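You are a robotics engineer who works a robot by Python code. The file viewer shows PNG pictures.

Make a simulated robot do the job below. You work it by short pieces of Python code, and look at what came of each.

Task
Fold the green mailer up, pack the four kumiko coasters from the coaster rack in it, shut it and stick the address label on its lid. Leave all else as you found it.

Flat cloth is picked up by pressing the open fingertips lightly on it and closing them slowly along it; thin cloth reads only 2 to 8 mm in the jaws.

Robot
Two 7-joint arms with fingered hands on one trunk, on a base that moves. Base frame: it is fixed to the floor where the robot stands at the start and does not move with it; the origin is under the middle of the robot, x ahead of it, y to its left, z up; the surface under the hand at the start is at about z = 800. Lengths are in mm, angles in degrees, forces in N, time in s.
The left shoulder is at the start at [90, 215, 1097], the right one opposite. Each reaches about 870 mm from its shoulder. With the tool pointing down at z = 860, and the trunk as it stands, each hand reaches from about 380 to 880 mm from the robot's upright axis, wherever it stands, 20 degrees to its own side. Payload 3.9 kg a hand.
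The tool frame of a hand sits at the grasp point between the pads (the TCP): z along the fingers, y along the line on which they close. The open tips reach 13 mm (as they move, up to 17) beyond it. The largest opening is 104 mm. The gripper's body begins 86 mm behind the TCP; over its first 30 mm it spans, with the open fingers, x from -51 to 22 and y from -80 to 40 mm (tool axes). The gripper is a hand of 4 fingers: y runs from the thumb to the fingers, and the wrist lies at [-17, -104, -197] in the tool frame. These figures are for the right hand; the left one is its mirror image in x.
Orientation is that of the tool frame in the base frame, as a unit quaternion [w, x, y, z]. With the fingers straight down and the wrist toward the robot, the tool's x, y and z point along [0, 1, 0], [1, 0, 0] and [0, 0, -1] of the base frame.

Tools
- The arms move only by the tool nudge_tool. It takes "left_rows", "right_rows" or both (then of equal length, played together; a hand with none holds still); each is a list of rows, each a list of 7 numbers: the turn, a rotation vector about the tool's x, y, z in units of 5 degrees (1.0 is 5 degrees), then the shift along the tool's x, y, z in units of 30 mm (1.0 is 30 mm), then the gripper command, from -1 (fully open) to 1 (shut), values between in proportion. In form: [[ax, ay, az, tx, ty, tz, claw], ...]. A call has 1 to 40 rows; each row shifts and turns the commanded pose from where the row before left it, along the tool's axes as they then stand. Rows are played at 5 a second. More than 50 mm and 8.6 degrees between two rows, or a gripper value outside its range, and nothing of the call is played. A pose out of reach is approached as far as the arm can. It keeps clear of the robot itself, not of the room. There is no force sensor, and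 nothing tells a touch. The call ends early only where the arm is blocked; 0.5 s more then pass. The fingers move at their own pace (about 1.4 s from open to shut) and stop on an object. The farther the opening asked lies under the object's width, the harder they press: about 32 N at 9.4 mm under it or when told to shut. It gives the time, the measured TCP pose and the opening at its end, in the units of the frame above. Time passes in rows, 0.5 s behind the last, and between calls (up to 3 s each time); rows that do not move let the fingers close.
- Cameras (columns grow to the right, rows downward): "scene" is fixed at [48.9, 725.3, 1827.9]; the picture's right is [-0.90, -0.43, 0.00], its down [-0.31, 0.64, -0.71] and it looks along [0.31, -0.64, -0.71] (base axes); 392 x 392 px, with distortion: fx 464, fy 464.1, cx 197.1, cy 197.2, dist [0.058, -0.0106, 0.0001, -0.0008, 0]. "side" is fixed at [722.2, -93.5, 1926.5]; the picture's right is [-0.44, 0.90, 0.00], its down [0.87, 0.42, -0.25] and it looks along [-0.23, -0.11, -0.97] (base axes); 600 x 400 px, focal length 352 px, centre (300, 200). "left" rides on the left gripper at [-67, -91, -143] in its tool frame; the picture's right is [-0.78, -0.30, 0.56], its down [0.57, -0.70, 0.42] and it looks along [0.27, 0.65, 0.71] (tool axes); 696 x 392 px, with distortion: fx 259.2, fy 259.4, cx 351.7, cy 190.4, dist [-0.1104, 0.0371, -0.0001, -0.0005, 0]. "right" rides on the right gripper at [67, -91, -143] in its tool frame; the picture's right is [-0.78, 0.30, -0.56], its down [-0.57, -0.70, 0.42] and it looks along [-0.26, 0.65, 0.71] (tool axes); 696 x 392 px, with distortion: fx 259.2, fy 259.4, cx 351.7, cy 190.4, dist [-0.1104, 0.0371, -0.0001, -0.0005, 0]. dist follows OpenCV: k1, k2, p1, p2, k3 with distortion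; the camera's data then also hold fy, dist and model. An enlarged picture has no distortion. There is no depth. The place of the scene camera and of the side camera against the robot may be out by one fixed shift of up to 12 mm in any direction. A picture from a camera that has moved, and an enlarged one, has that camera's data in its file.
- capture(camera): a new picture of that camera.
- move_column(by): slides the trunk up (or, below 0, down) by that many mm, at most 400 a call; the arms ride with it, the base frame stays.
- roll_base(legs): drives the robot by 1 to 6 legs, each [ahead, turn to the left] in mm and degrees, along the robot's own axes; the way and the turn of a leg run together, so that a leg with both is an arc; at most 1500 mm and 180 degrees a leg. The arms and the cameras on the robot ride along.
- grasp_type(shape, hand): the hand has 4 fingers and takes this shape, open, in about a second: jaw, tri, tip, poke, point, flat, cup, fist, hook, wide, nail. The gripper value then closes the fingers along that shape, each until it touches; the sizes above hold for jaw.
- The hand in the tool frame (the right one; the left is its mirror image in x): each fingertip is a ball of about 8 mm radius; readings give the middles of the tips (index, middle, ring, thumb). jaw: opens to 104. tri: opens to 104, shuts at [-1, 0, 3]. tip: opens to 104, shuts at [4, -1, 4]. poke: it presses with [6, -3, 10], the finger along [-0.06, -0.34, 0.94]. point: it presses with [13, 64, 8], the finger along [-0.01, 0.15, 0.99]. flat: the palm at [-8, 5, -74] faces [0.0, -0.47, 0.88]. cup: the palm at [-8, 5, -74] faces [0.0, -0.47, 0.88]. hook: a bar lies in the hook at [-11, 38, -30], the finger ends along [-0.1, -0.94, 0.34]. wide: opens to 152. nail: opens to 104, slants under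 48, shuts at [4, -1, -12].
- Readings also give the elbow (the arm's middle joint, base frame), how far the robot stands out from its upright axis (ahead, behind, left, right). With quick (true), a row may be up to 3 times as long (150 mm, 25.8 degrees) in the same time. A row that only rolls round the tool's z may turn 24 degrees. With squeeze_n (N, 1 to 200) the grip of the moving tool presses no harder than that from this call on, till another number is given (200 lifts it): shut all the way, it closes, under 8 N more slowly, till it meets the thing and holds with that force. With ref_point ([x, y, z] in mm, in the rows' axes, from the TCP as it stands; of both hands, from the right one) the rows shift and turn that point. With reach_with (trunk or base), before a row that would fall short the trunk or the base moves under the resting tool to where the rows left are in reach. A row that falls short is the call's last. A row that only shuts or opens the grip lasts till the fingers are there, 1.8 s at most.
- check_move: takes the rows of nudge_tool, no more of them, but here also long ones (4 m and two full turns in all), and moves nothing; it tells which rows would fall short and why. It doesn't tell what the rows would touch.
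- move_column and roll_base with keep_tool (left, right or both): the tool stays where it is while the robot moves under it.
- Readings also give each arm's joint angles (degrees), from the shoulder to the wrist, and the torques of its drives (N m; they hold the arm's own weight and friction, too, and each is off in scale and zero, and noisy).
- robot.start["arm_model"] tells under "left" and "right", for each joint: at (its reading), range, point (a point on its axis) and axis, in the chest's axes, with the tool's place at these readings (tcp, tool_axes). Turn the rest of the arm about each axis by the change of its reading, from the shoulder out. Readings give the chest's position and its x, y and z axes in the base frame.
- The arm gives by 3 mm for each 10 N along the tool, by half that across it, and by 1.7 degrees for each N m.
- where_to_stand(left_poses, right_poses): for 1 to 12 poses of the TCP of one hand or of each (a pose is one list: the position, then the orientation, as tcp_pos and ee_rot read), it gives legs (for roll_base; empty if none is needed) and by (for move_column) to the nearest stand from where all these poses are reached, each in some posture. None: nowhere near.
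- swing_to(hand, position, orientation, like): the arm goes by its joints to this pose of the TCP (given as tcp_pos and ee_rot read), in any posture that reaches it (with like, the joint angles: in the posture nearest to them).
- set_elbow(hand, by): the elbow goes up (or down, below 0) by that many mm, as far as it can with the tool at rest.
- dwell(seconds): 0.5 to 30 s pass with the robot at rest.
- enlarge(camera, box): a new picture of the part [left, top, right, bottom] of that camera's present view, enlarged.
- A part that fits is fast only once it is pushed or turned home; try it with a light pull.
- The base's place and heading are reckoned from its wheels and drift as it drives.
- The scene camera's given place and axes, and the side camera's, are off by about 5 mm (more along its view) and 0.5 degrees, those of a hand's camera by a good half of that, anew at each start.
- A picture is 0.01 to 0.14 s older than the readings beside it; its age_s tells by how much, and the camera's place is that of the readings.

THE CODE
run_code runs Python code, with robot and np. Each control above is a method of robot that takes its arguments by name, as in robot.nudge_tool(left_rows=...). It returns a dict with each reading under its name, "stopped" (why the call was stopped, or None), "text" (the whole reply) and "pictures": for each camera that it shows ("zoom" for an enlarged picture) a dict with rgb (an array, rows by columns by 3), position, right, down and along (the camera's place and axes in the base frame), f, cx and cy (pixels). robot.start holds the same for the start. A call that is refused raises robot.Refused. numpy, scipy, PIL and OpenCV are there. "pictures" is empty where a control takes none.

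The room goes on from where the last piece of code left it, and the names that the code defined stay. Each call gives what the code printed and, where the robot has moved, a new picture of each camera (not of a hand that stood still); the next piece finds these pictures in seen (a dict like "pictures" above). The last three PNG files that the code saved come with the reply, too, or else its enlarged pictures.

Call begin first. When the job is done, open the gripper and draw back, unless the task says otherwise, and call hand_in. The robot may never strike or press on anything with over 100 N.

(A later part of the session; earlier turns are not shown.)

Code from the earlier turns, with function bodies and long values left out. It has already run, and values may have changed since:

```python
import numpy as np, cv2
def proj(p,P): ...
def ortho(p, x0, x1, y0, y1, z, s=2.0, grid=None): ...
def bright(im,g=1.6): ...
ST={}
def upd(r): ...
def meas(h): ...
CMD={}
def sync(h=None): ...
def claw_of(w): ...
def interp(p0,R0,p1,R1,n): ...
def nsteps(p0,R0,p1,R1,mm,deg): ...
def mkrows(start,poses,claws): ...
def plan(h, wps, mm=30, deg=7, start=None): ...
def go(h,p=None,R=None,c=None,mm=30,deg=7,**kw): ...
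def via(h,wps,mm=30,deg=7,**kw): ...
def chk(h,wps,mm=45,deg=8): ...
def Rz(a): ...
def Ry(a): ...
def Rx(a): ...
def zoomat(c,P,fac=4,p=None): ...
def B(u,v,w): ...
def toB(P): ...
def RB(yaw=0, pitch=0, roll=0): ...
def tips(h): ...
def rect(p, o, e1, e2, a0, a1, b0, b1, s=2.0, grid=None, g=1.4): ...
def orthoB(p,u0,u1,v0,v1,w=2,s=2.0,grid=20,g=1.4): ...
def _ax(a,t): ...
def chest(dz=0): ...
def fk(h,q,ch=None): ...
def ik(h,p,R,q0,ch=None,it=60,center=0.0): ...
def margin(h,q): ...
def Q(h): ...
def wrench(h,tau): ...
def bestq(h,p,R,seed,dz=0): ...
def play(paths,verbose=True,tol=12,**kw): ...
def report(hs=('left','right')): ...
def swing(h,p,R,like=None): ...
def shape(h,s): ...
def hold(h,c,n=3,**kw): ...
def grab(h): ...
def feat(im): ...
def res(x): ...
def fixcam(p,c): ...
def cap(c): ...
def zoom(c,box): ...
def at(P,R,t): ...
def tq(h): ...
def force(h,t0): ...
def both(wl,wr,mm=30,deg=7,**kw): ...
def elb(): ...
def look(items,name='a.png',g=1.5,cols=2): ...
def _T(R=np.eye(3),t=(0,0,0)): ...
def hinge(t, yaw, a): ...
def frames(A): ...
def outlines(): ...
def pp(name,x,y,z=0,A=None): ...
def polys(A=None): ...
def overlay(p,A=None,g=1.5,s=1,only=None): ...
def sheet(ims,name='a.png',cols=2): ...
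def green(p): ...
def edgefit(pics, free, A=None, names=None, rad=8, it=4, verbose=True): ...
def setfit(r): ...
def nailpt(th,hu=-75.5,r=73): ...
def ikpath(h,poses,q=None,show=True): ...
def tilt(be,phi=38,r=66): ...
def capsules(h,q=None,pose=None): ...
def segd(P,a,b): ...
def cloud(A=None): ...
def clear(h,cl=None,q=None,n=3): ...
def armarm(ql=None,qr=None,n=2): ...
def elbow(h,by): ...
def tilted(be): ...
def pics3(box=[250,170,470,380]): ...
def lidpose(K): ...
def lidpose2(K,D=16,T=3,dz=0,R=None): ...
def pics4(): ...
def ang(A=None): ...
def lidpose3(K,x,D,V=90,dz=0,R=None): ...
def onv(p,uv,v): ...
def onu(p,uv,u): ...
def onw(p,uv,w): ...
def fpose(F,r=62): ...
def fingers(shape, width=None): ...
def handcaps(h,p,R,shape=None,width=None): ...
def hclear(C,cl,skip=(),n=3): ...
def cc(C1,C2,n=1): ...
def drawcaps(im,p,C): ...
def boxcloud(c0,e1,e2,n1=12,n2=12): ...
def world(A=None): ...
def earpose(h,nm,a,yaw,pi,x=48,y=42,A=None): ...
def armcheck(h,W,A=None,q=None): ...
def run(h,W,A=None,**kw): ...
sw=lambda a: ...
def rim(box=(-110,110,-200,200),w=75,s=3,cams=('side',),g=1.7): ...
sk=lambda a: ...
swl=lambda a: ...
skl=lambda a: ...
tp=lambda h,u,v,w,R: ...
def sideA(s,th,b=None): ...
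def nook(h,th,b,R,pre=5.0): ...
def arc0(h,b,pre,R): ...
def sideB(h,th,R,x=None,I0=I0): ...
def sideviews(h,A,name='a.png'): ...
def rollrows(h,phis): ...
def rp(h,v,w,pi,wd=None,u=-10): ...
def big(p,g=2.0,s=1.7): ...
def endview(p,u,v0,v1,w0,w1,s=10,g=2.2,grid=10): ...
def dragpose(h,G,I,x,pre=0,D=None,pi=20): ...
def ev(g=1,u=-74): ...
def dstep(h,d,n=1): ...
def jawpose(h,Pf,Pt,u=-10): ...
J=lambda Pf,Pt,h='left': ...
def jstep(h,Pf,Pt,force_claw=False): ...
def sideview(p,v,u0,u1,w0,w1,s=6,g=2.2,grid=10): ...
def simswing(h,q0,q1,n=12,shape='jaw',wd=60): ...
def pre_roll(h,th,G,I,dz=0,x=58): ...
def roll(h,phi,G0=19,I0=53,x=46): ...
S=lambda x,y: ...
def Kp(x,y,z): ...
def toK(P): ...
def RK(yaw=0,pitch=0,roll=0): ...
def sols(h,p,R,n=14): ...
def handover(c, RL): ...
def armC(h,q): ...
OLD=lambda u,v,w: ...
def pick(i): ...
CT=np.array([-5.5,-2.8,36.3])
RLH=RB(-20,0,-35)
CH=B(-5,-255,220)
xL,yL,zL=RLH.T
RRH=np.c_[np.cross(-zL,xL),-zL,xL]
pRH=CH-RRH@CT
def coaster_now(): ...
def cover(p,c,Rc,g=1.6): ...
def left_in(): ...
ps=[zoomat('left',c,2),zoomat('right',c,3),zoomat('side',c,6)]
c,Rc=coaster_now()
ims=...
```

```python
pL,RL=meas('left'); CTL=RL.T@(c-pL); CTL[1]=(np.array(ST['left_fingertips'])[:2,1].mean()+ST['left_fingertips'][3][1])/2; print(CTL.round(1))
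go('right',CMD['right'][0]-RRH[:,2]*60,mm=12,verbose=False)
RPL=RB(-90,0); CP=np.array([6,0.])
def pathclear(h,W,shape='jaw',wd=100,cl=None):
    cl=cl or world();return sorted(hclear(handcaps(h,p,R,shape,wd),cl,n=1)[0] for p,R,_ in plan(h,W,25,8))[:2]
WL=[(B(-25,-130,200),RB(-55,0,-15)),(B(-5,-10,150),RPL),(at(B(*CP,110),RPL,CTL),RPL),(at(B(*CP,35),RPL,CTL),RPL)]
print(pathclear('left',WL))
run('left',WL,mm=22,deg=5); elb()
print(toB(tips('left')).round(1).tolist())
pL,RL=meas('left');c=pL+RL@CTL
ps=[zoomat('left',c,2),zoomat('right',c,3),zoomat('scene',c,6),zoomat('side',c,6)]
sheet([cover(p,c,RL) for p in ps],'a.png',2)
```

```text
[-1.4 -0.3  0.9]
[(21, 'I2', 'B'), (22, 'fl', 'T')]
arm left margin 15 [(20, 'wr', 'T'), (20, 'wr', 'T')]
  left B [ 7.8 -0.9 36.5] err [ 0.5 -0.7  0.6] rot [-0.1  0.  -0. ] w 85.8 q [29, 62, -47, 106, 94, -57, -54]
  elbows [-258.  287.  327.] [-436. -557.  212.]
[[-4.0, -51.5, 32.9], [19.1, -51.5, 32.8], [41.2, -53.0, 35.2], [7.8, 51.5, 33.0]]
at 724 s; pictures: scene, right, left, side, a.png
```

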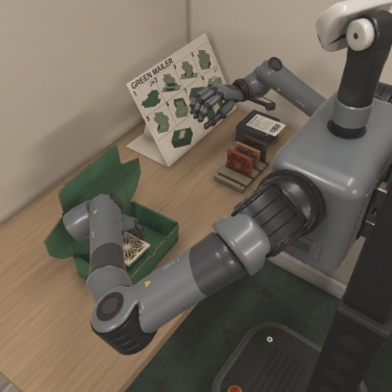

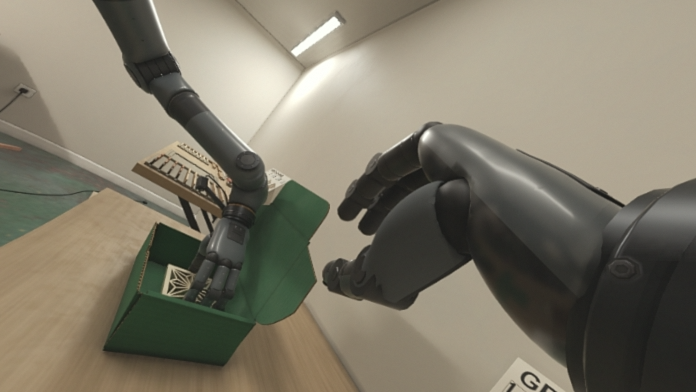

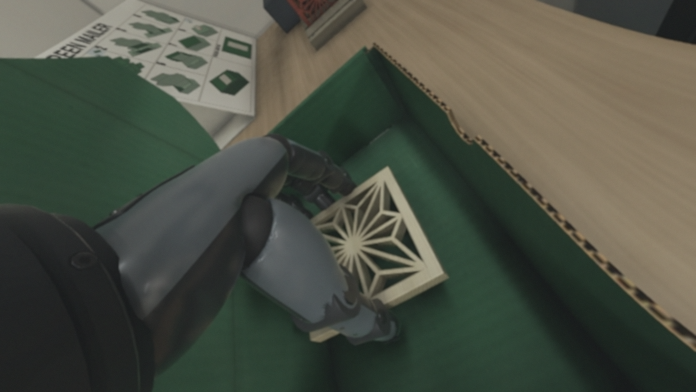

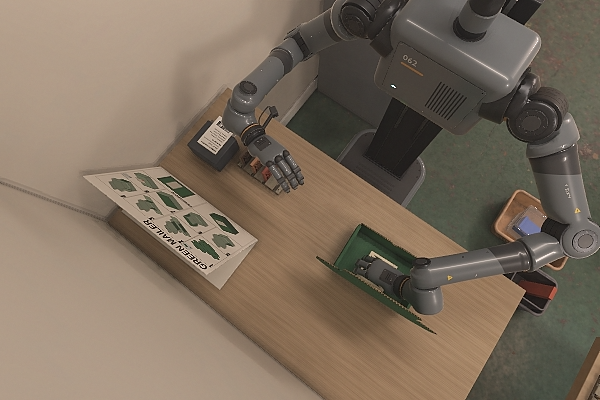

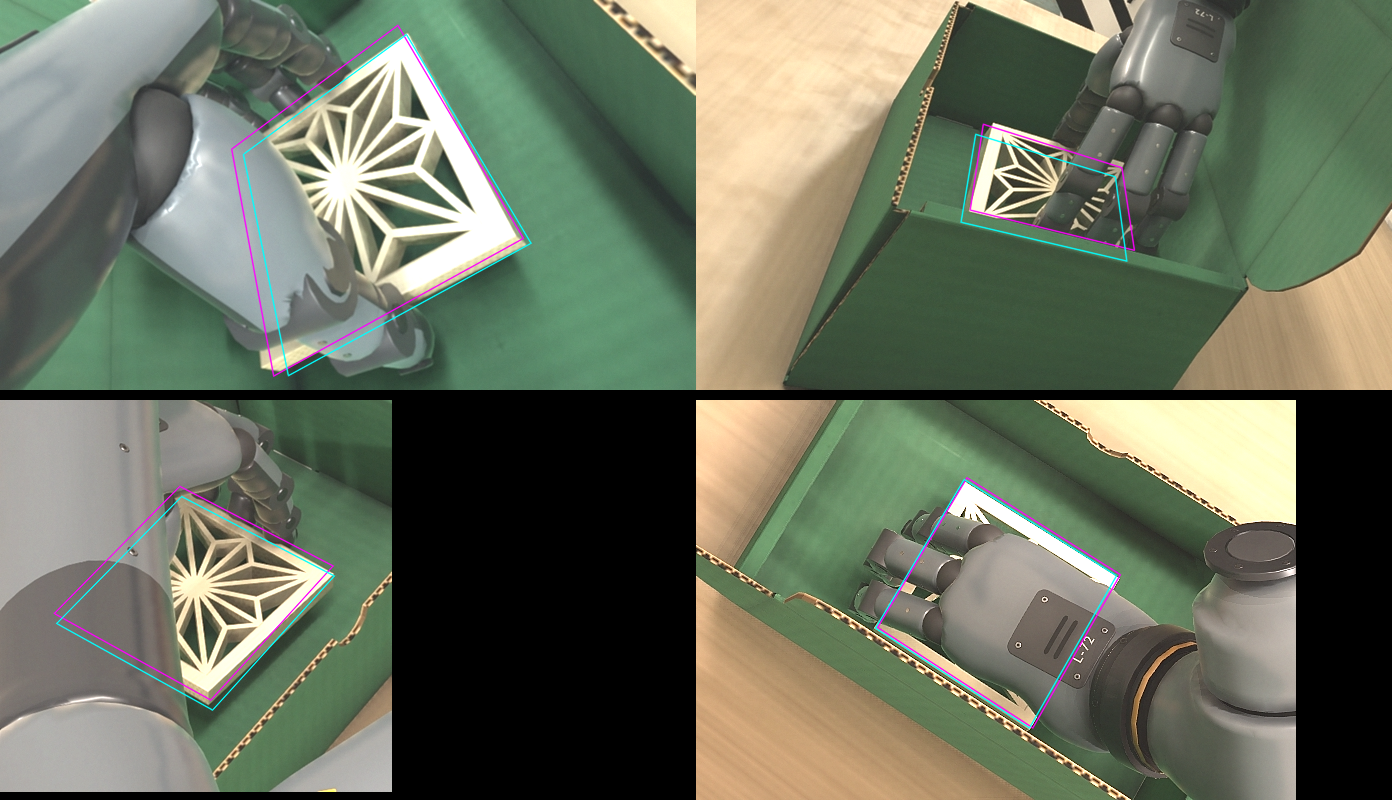

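```python
tl=tq('left')
go('left',at(B(*CP,14),RPL,CTL),mm=4); print(force('left',tl).round(1))
hold('left',-1,4,verbose=False)
via('left',[(CMD['left'][0]+[0,0,25],),(B(-8,0,120),)],mm=15,verbose=False)
c=B(*CP,6.4)
ps=[zoomat('left',c,3),zoomat('right',c,3),zoomat('scene',c,6),zoomat('side',c,6)]
sheet([cover(p,c,RPL) for p in ps],'a.png',2)
```

```text
left B [ 8.2 -1.2 16.1] err [ 0.8 -0.9  1.2] rot [-0.2 -0.1 -0. ] w 86.2 q [29, 60, -48, 103, 93, -56, -56]
[0.  0.1 1.4]
at 730 s; pictures: scene, left, side, a.png
```

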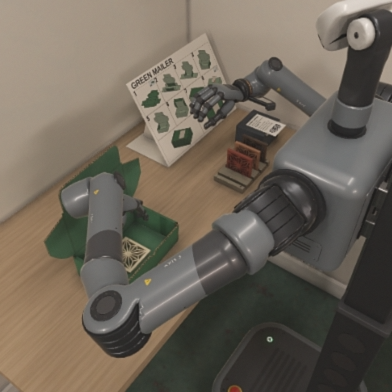

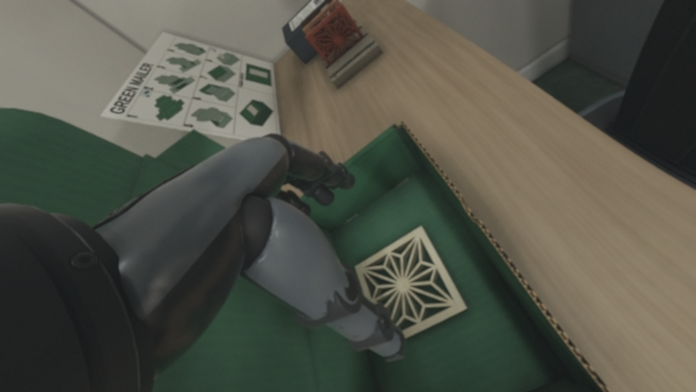

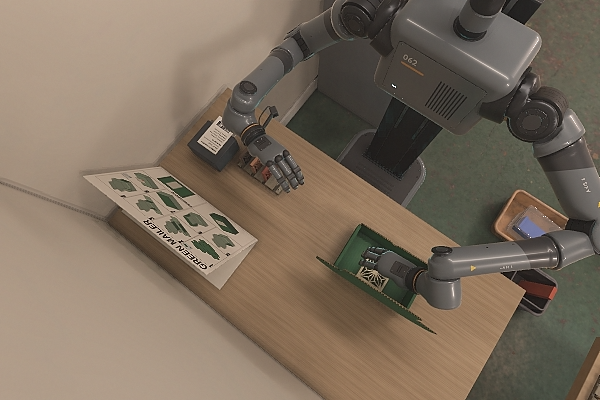

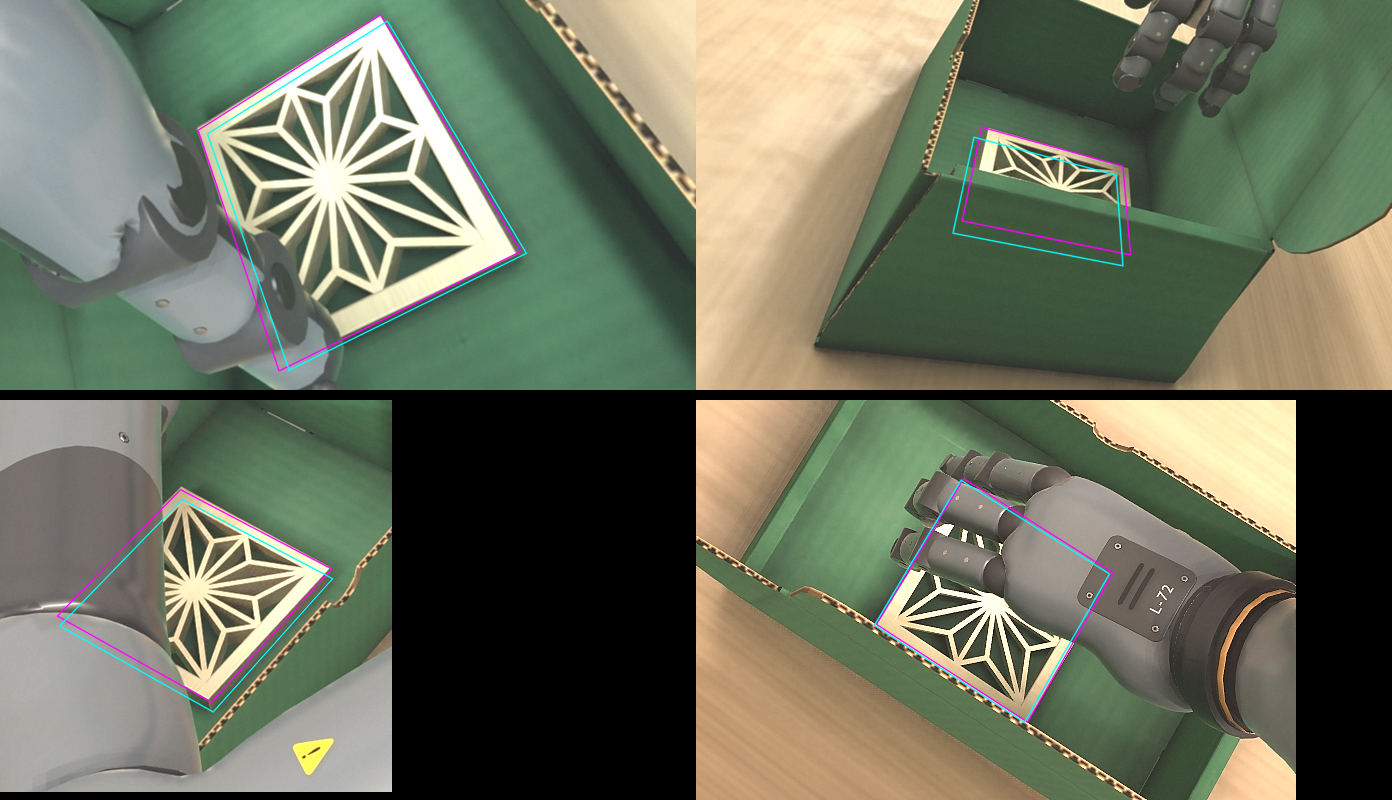

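```python
def fetch(i):
    y=-3.2-45*i
    run('right',[(Kp(20,40,225),RK(85,15)),(Kp(-5.7,y+1,150),RK(90,0))],mm=30,deg=6)
    pick(i)
    assert 2<ST['right_gripper_width']<9
    run('right',[(Kp(15,20-20*i,225),RK(85,15)),(pRH,RRH)],mm=25,deg=5)
    run('left',[(B(-25,-20,170),RB(-75,0,-5)),(B(-25,-130,240),RB(-45,0,-20)),(CH-zL*60,RLH),(CH-zL*35,RLH)],mm=30)
    c,Rc=coaster_now()
    ps=[zoomat('left',c,2),zoomat('right',c,2),zoomat('side',c,6),zoomat('scene',Kp(0,-70,60),6)]
    sheet([cover(p,c,Rc) for p in ps],'a.png',2); elb()
fetch(1)
```

```text
arm right margin 18 [(71, 'upper', 'wall'), (93, 'upper', 'wall')]
  right B [ -96.3 -450.8  149.6] err [ 1.1 -0.6 -0.4] rot [ 0.2  0.1 -0. ] w 27.9 q [0, 65, -2, 123, 100, -82, -58]
grip [ -7.4 -48.7  87.8] 4.8 [[-14.4, -40.9, 84.4], [3.8, -40.9, 85.1], [22.0, -41.8, 87.1], [-7.2, -61.4, 84.0]]
F [ 0.   0.1 -1.6]
F [-0.3 -0.2 -1.1]
4.8
arm right margin 21 [(86, 'upper', 'wall'), (131, 'wr', 'rack')]
  right B [ -19.6 -277.6  243. ] err [ 0.1  2.  -0.1] rot [ 0.1  0.3 -0.1] w 3.8 q [0, 35, 0, 120, 115, -58, -62]
arm left margin 11 [(81, 'wr', 'T'), (129, 'wr', 'T')]
  left B [   2.2 -235.8  250.3] err [0.3 0.3 1.6] rot [-0.1  0.1 -0.3] w 101.3 q [42, 48, -50, 128, 47, -58, 75]
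  elbows [-198.  227.  312.] [-416. -545.  205.]
at 746 s; pictures: scene, right, left, side, a.png
```

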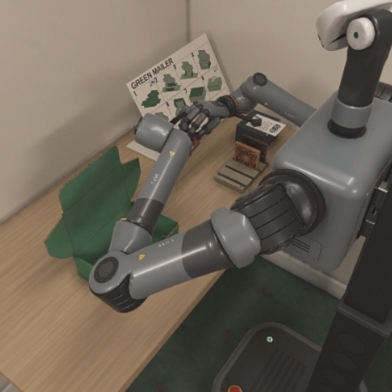

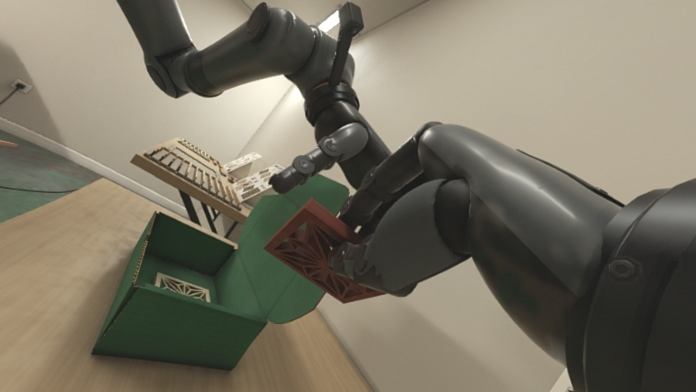

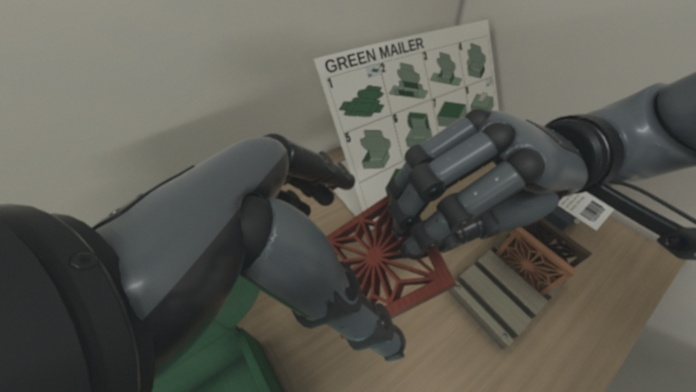

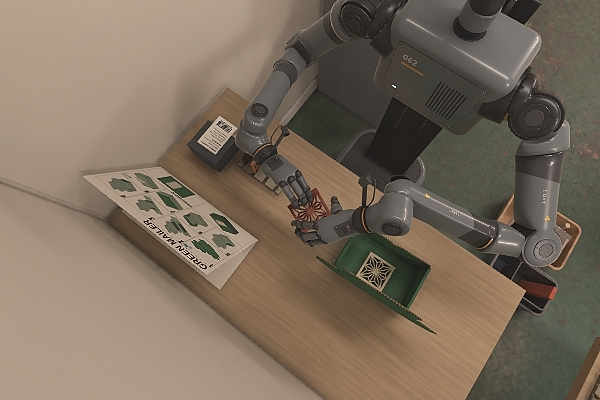

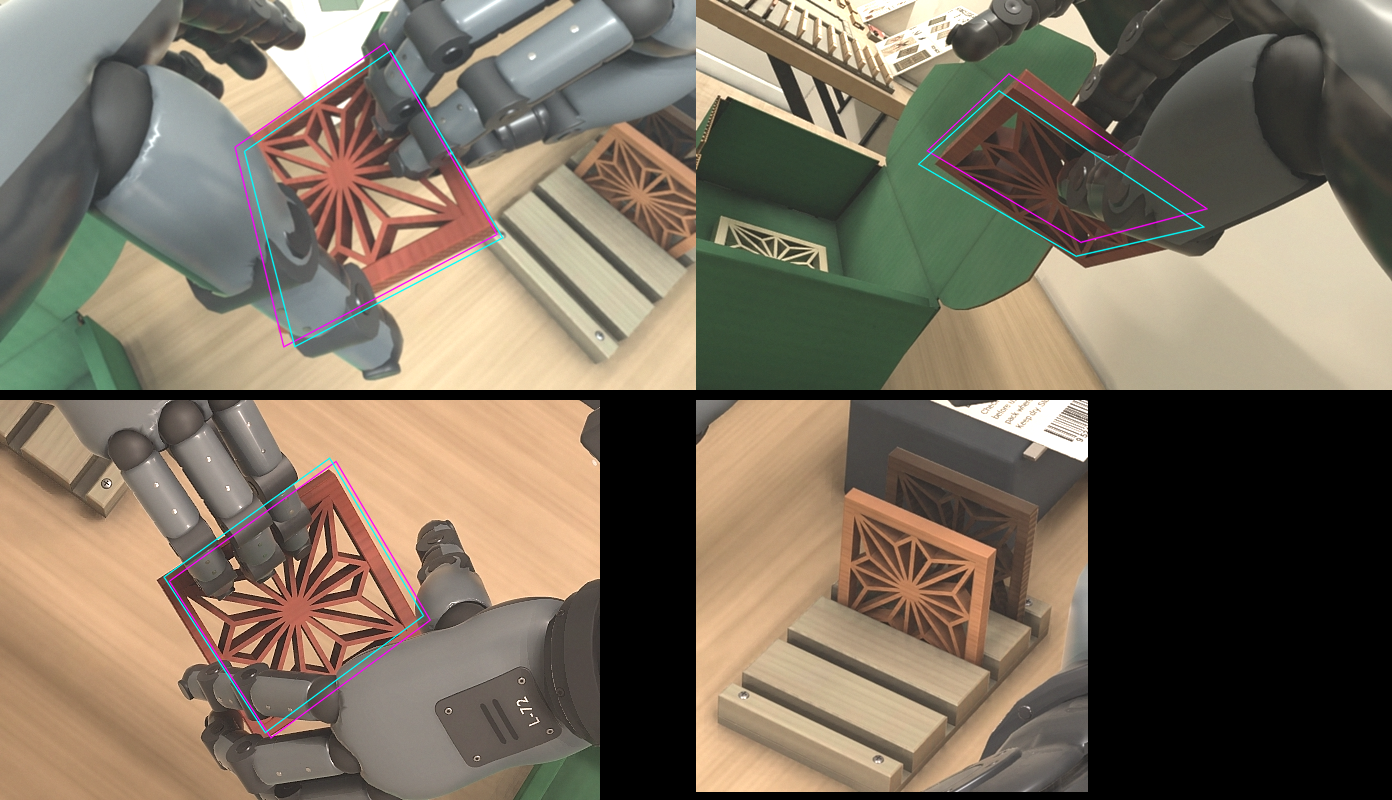

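```python
def take():
    global CTL,CTR
    c,Rc=coaster_now(); e=meas('left')[0]-CMD['left'][0]
    tgt=c-zL*1.0+yL*0.6
    go('left',tgt-zL*14-e,RLH,mm=10,verbose=False)
    for k in range(2):
        e=meas('left')[0]-CMD['left'][0]
        if k==0 or np.linalg.norm(meas('left')[0]-tgt)>1.2: go('left',tgt-e,RLH,mm=5,verbose=False)
    print('tips',((tips('left')-c)@Rc).round(1).tolist())
    hold('left',1.0,5,squeeze_n=10,verbose=False); print(ST['left_gripper_width'],((tips('left')-c)@Rc).round(1).tolist())
    assert 84<ST['left_gripper_width']<93
    hold('right',claw_of(30),4,verbose=False); print(ST['left_gripper_width'])
    pL,RL=meas('left'); CTL=RL.T@(c-pL); CTL[1]=(np.array(ST['left_fingertips'])[:2,1].mean()+ST['left_fingertips'][3][1])/2; print(CTL.round(1))
    im=bright(zoomat('right',c,3)['rgb'],1.6)
    go('right',CMD['right'][0]-RRH[:,2]*60,mm=12,verbose=False)
    assert 84<ST['left_gripper_width']<93
    return im
def lay(i):
    wc=6.4+7.3*i
    run('left',[(B(-25,-130,200),RB(-55,0,-15)),(B(-5,-10,150),RPL),(at(B(*CP,110),RPL,CTL),RPL),(at(B(*CP,wc+20),RPL,CTL),RPL)],mm=22,deg=5)
    e=meas('left')[0]-CMD['left'][0]; tl=tq('left')
    go('left',at(B(*CP,max(wc+0.5,15)),RPL,CTL)-e,mm=4); print(force('left',tl).round(1))
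    hold('left',-1,4,verbose=False)
    via('left',[(CMD['left'][0]+[0,0,25],),(B(-8,0,125),)],mm=15,verbose=False)
    c=B(*CP,wc); return [cover(p,c,RPL) for p in (zoomat('left',c,3),zoomat('scene',c,6))]
CT=np.array([-8.3,-2.5,36.8])
im=take()
sheet([im]+lay(1),'a.png',2)
```

```text
tips [[-12.0, 58.8, 0.1], [10.3, 58.8, 1.8], [35.2, 58.8, -2.0], [-0.2, -60.7, -0.7]]
82.4 [[-10.1, 51.3, 2.0], [11.7, 50.6, 1.0], [34.2, 51.0, -1.7], [0.9, -51.6, 0.9]]
Traceback (most recent call last):
  File "code153", line 27, in <module>
    im=take()
  File "code153", line 11, in take
    assert 84<ST['left_gripper_width']<93
           ^^^^^^^^^^^^^^^^^^^^^^^^^^^^^^
AssertionError
at 751 s; pictures: scene, left, side
```

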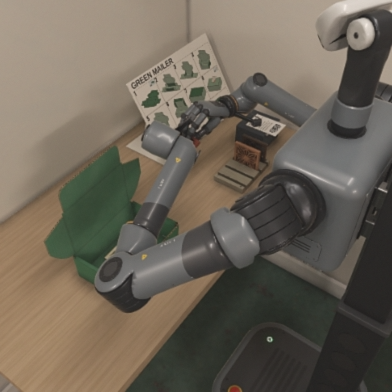

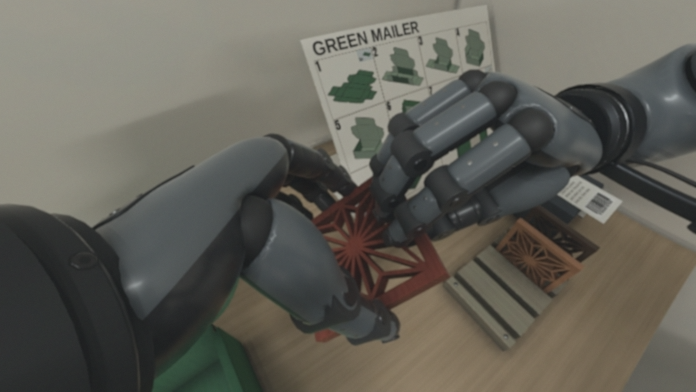

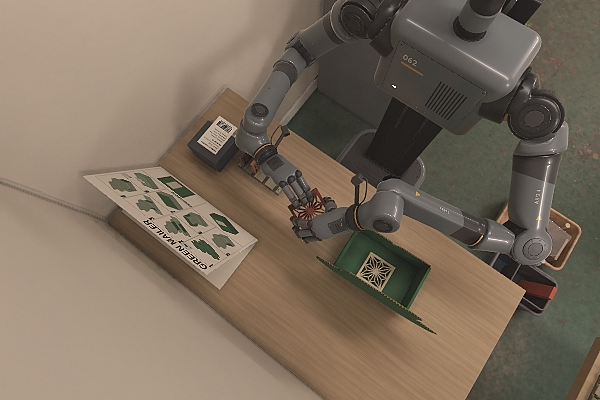

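```python
c,Rc=coaster_now()
sheet([bright(zoomat('right',c,3)['rgb'],2.0),bright(zoomat('left',c,2)['rgb'],1.8)],'a.png',2)
```

```text
at 751 s; pictures: a.png
```

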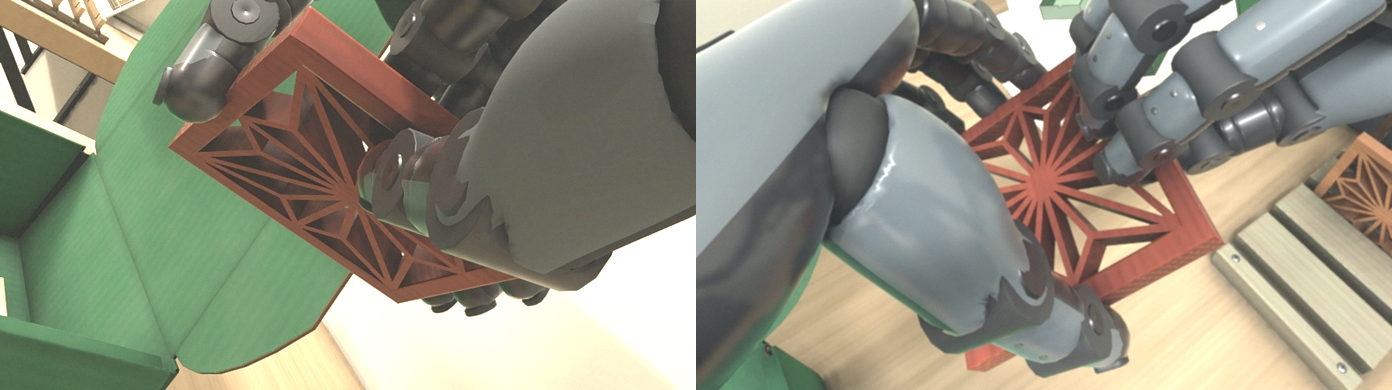

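```python
def gap(h): f=np.array(ST[h+'_fingertips']); return f[:2,1].mean()-f[3,1]-16
def take1():
    c,Rc=coaster_now(); e=meas('left')[0]-CMD['left'][0]
    tgt=c-zL*0.5+yL*0.6
    go('left',tgt-zL*14-e,RLH,mm=10,verbose=False)
    for k in range(2):
        e=meas('left')[0]-CMD['left'][0]
        if k==0 or np.linalg.norm(meas('left')[0]-tgt)>1.2: go('left',tgt-e,RLH,mm=5,verbose=False)
    print('tips',((tips('left')-c)@Rc).round(1).tolist())
    hold('left',1.0,5,squeeze_n=10,verbose=False); print(round(gap('left'),1),((tips('left')-c)@Rc).round(1).tolist())
    assert 84<gap('left')<92
def take2():
    global CTL
    c,Rc=coaster_now()
    hold('right',claw_of(30),4,verbose=False)
    pL,RL=meas('left'); CTL=RL.T@(c-pL); CTL[1]=(np.array(ST['left_fingertips'])[:2,1].mean()+ST['left_fingertips'][3][1])/2; print(CTL.round(1))
    im=bright(zoomat('right',c,3)['rgb'],1.8)
    go('right',CMD['right'][0]-RRH[:,2]*60,mm=12,verbose=False)
    assert 84<gap('left')<92
    return im
im=take2()
sheet([im]+lay(1),'a.png',2)
```

```text
[-0.2 -0.7  2. ]
arm left margin 14 [(21, 'wr', 'T'), (22, 'wr', 'T')]
  left B [ 5.4 -1.7 37. ] err [-0.8 -1.1  1.3] rot [-0.1 -0.1 -0. ] w 84.1 q [34, 66, -54, 107, 97, -52, -55]
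  left B [ 6.8 -0.9 19.8] err [-0.2 -1.3  4.1] rot [-0.6 -0.3 -0. ] w 84.7 q [33, 64, -54, 104, 97, -51, -57]
[ 0.4 -0.5  4.8]
at 769 s; pictures: scene, right, left, side, a.png
```

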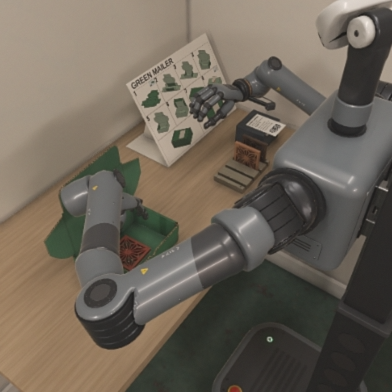

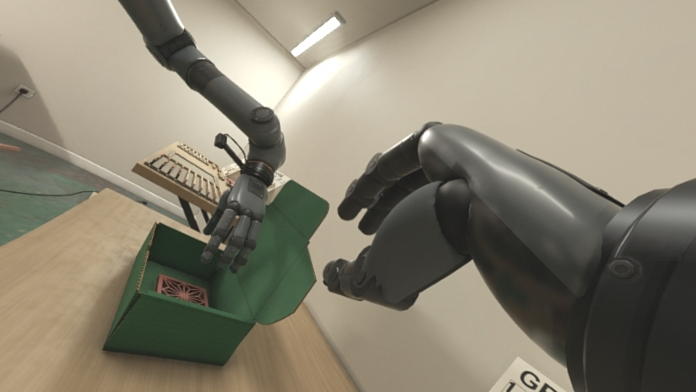

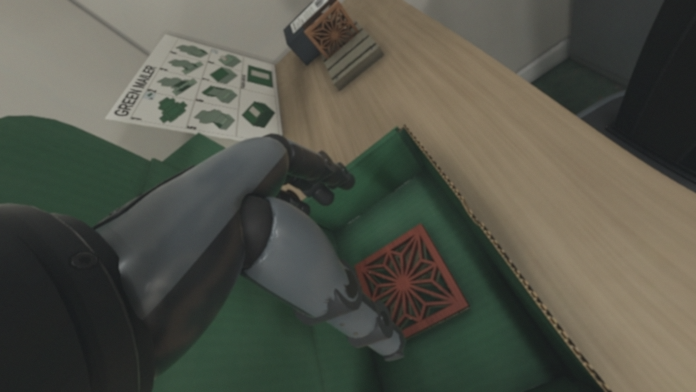

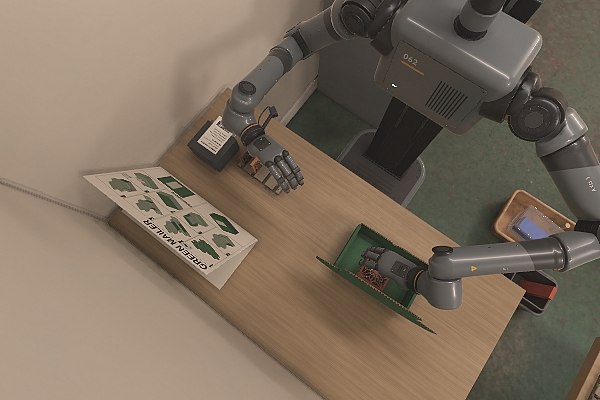

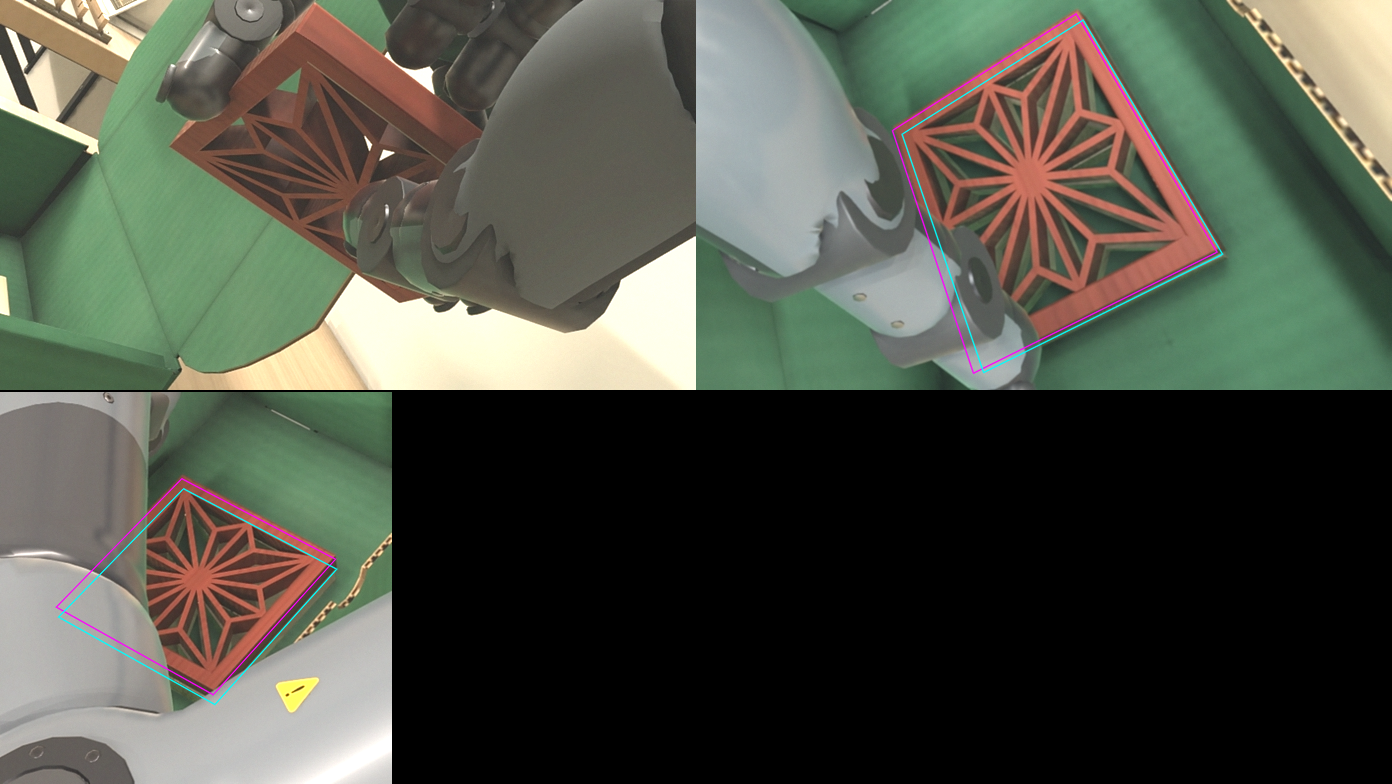

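```python
CT=np.array([-7.5,-2.5,36.6])
fetch(2)
```

```text
arm right margin 18 [(68, 'upper', 'wall'), (93, 'upper', 'wall')]
  right B [ -98.2 -493.8  148. ] err [ 1.7  1.4 -2. ] rot [0.4 0.3 0.1] w 28.4 q [-3, 67, 2, 118, 103, -84, -65]
grip [ -6.3 -93.7  86.4] 4.8 [[-12.9, -86.4, 83.5], [4.5, -85.6, 82.4], [23.2, -86.2, 85.3], [-6.2, -105.2, 83.9]]
F [-0.2 -0.2 -1.4]
F [-0.3 -0.1  0.2]
4.7
arm right margin 23 [(83, 'upper', 'wall'), (131, 'wr', 'rack')]
  right B [ -17.5 -280.7  244. ] err [ 2.3 -1.2  0.9] rot [ 0.2  0.1 -0.1] w 4.9 q [0, 36, 0, 120, 116, -57, -62]
arm left margin 11 [(81, 'wr', 'T'), (129, 'wr', 'T')]
  left B [   2.8 -235.9  247.3] err [ 0.9  0.2 -1.4] rot [-0.  -0.3 -0.2] w 99.6 q [47, 53, -55, 128, 47, -54, 79]
  elbows [-194.  238.  341.] [-421. -554.  208.]
at 786 s; pictures: scene, right, left, side, a.png
```

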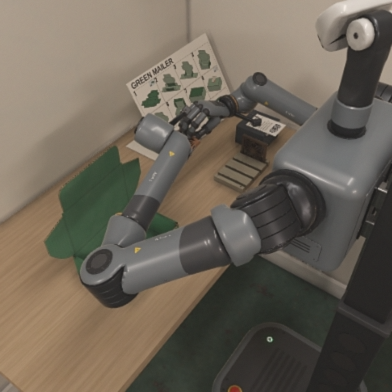

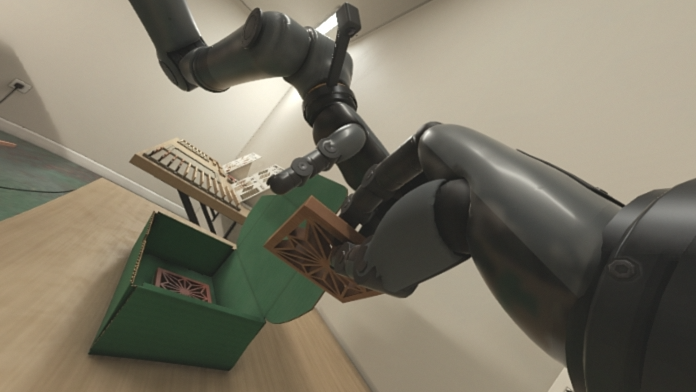

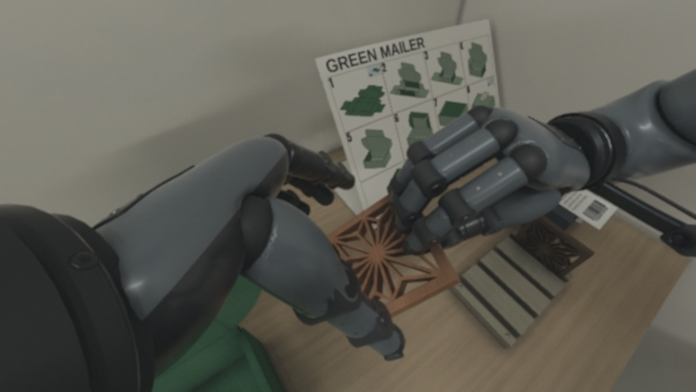

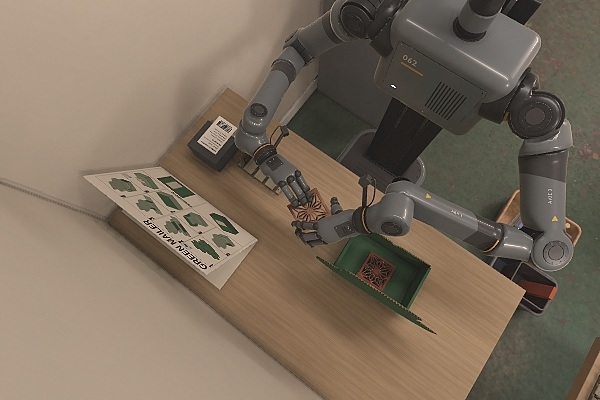

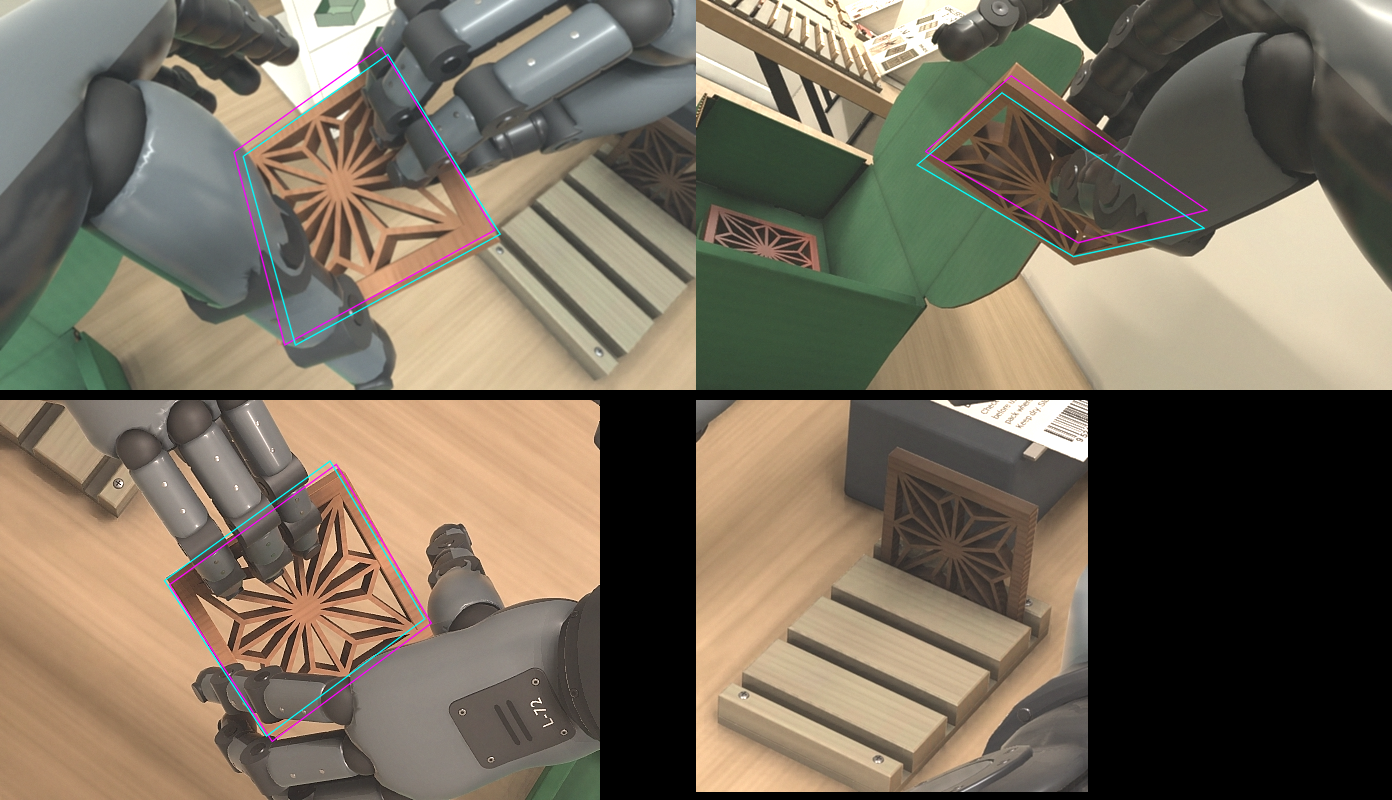

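```python
def lay(i):
    wc=7+8.4*i
    run('left',[(B(-25,-130,200),RB(-55,0,-15)),(B(-5,-10,150),RPL),(at(B(*CP,110),RPL,CTL),RPL),(at(B(*CP,wc+20),RPL,CTL),RPL)],mm=22,deg=5)
    e=meas('left')[0]-CMD['left'][0]; tl=tq('left')
    go('left',at(B(*CP,wc+1.5),RPL,CTL)-e,mm=4); print(force('left',tl).round(1))
    hold('left',-1,4,verbose=False)
    via('left',[(CMD['left'][0]+[0,0,25],),(B(-15,0,135),)],mm=15,verbose=False)
    c=B(*CP,wc); return [cover(p,c,RPL) for p in (zoomat('left',c,3),zoomat('right',c,4))]
take1(); im=take2()
sheet([im]+lay(2),'b.png',2)
elbow('left',-60)
fetch(3)
```

```text
tips [[-11.6, 59.3, 3.7], [10.9, 60.2, 4.1], [35.4, 60.3, 0.7], [0.8, -60.9, 2.3]]
88.4 [[-10.5, 48.0, 4.5], [11.4, 49.6, 4.8], [34.0, 50.3, 0.4], [0.6, -55.7, 3.1]]
[-0.4 -3.8 -0.6]
arm left margin 14 [(21, 'wr', 'T'), (21, 'wr', 'T')]
  left B [ 5.2 -5.  43.5] err [-1.2 -1.2  0.3] rot [-0.1 -0.2 -0. ] w 88.0 q [40, 68, -60, 108, 100, -49, -54]
  left B [ 6.4 -4.3 25.5] err [-1.1 -1.8  1.2] rot [-0.6 -0.3 -0.1] w 88.7 q [38, 66, -60, 105, 100, -48, -56]
[0.2 0.4 4.6]

  left B [-17.5  -0.1 136.3] err [-2.5 -0.1  1.3] rot [-0.1 -0.2 -0.1] w 93.2 q [27, 72, -35, 121, 98, -62, -45]
  elbows [-284.  318.  367.] [-435. -572.  220.]
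arm right margin 18 [(64, 'upper', 'wall'), (89, 'upper', 'wall')]
  right B [-102.4 -537.2  151.8] err [-0.1  2.9  1.8] rot [ 0.1 -0.1  0.2] w 29.4 q [-5, 69, 6, 113, 106, -87, -71]
grip [  -6.1 -137.7   87.2] 1.4 [[-13.5, -131.4, 82.2], [4.7, -129.7, 83.3], [24.3, -130.6, 86.3], [-6.2, -150.8, 84.4]]
F [ 0.3  0.2 -1.6]
F [ 0.3  0.  -1.1]
1.4
Traceback (most recent call last):
  File "code157", line 12, in <module>
    fetch(3)
    ~~~~~^^^
  File "code152", line 5, in fetch
    assert 2<ST['right_gripper_width']<9
           ^^^^^^^^^^^^^^^^^^^^^^^^^^^^^
AssertionError
at 821 s; pictures: scene, right, left, side, b.png
```

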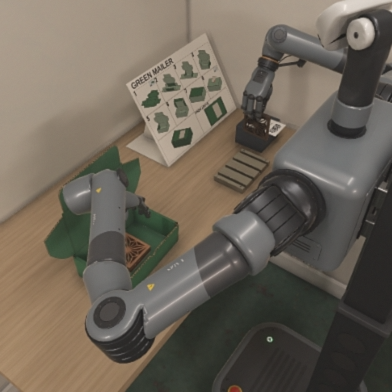

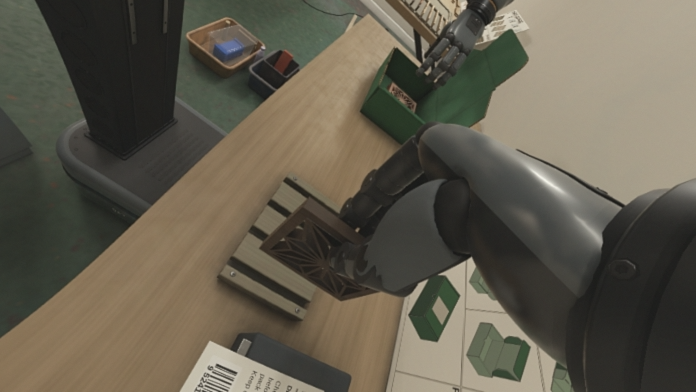

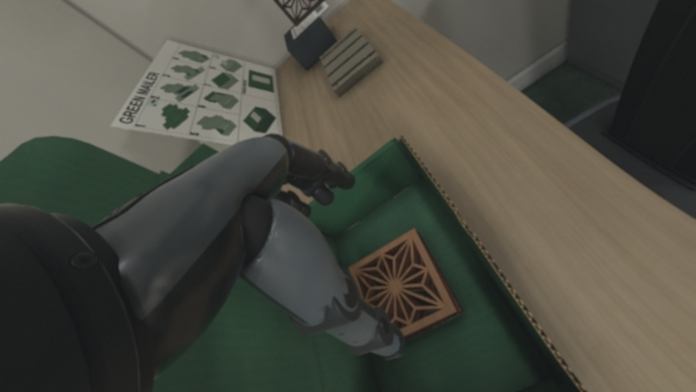

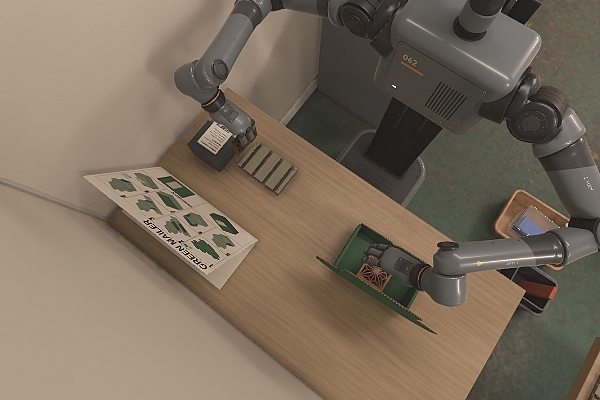

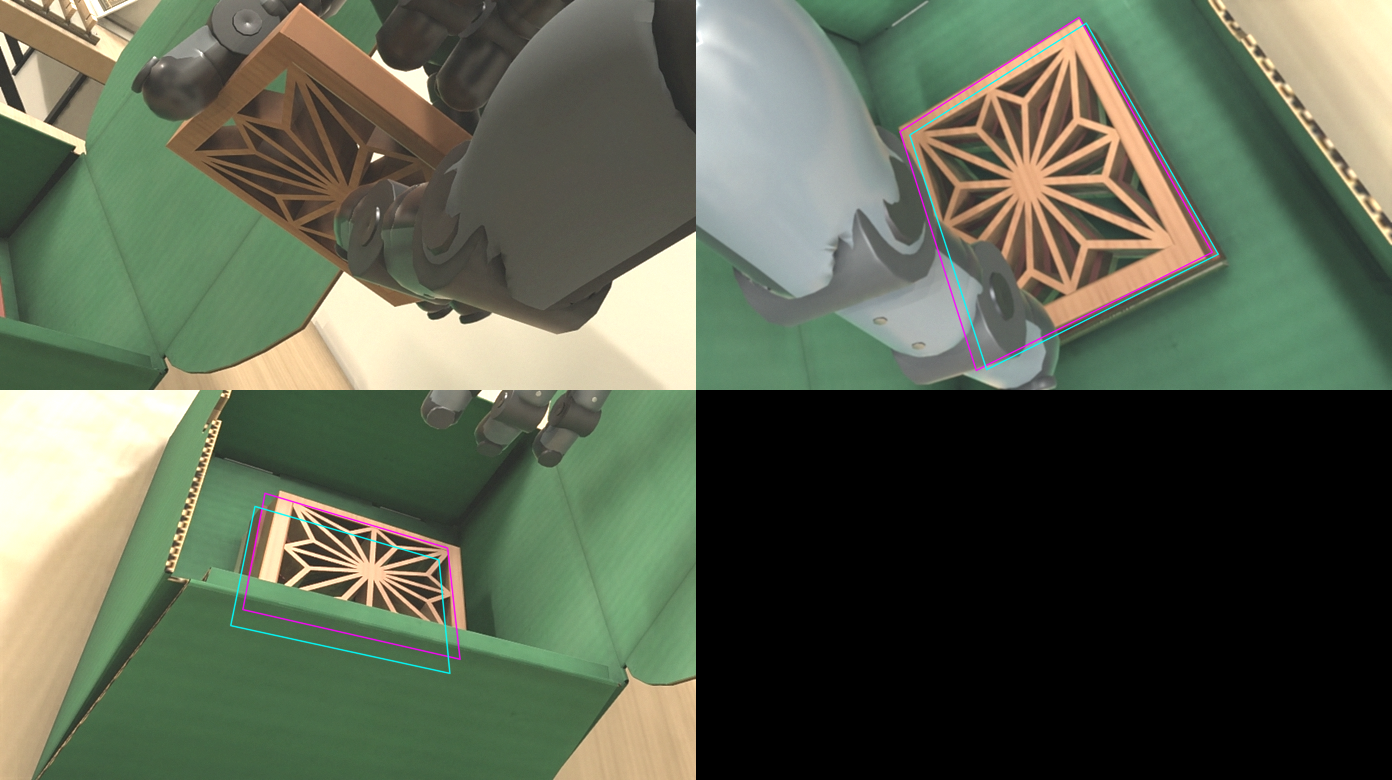

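```python
run('right',[(Kp(15,-40,225),RK(85,15)),(pRH,RRH)],mm=25,deg=5)
run('left',[(B(-25,-20,170),RB(-75,0,-5)),(B(-25,-130,240),RB(-45,0,-20)),(CH-zL*60,RLH),(CH-zL*35,RLH)],mm=30)
CT=np.array([-6.5,-2.5,36.6])
c,Rc=coaster_now()
ps=[zoomat('left',c,2),zoomat('right',c,2),zoomat('side',c,6),zoomat('side',Kp(0,-200,60),5)]
sheet([cover(p,c,Rc,2.0) for p in ps],'a.png',2); elb()
```

```text
arm right margin 23 [(80, 'upper', 'wall'), (131, 'wr', 'rack')]
  right B [ -17.6 -279.1  242.7] err [ 2.2  0.4 -0.4] rot [ 0.2 -0.1 -0.2] w 0.7 q [0, 38, -1, 120, 118, -55, -64]
arm left margin 12 [(81, 'wr', 'T'), (129, 'wr', 'T')]
  left B [   0.8 -236.3  250.6] err [-1.  -0.1  1.9] rot [-0.3 -0.2  0.1] w 93.2 q [39, 46, -47, 128, 45, -60, 73]
  elbows [-202.  219.  298.] [-419. -558.  212.]
at 831 s; pictures: scene, right, left, side, a.png
```

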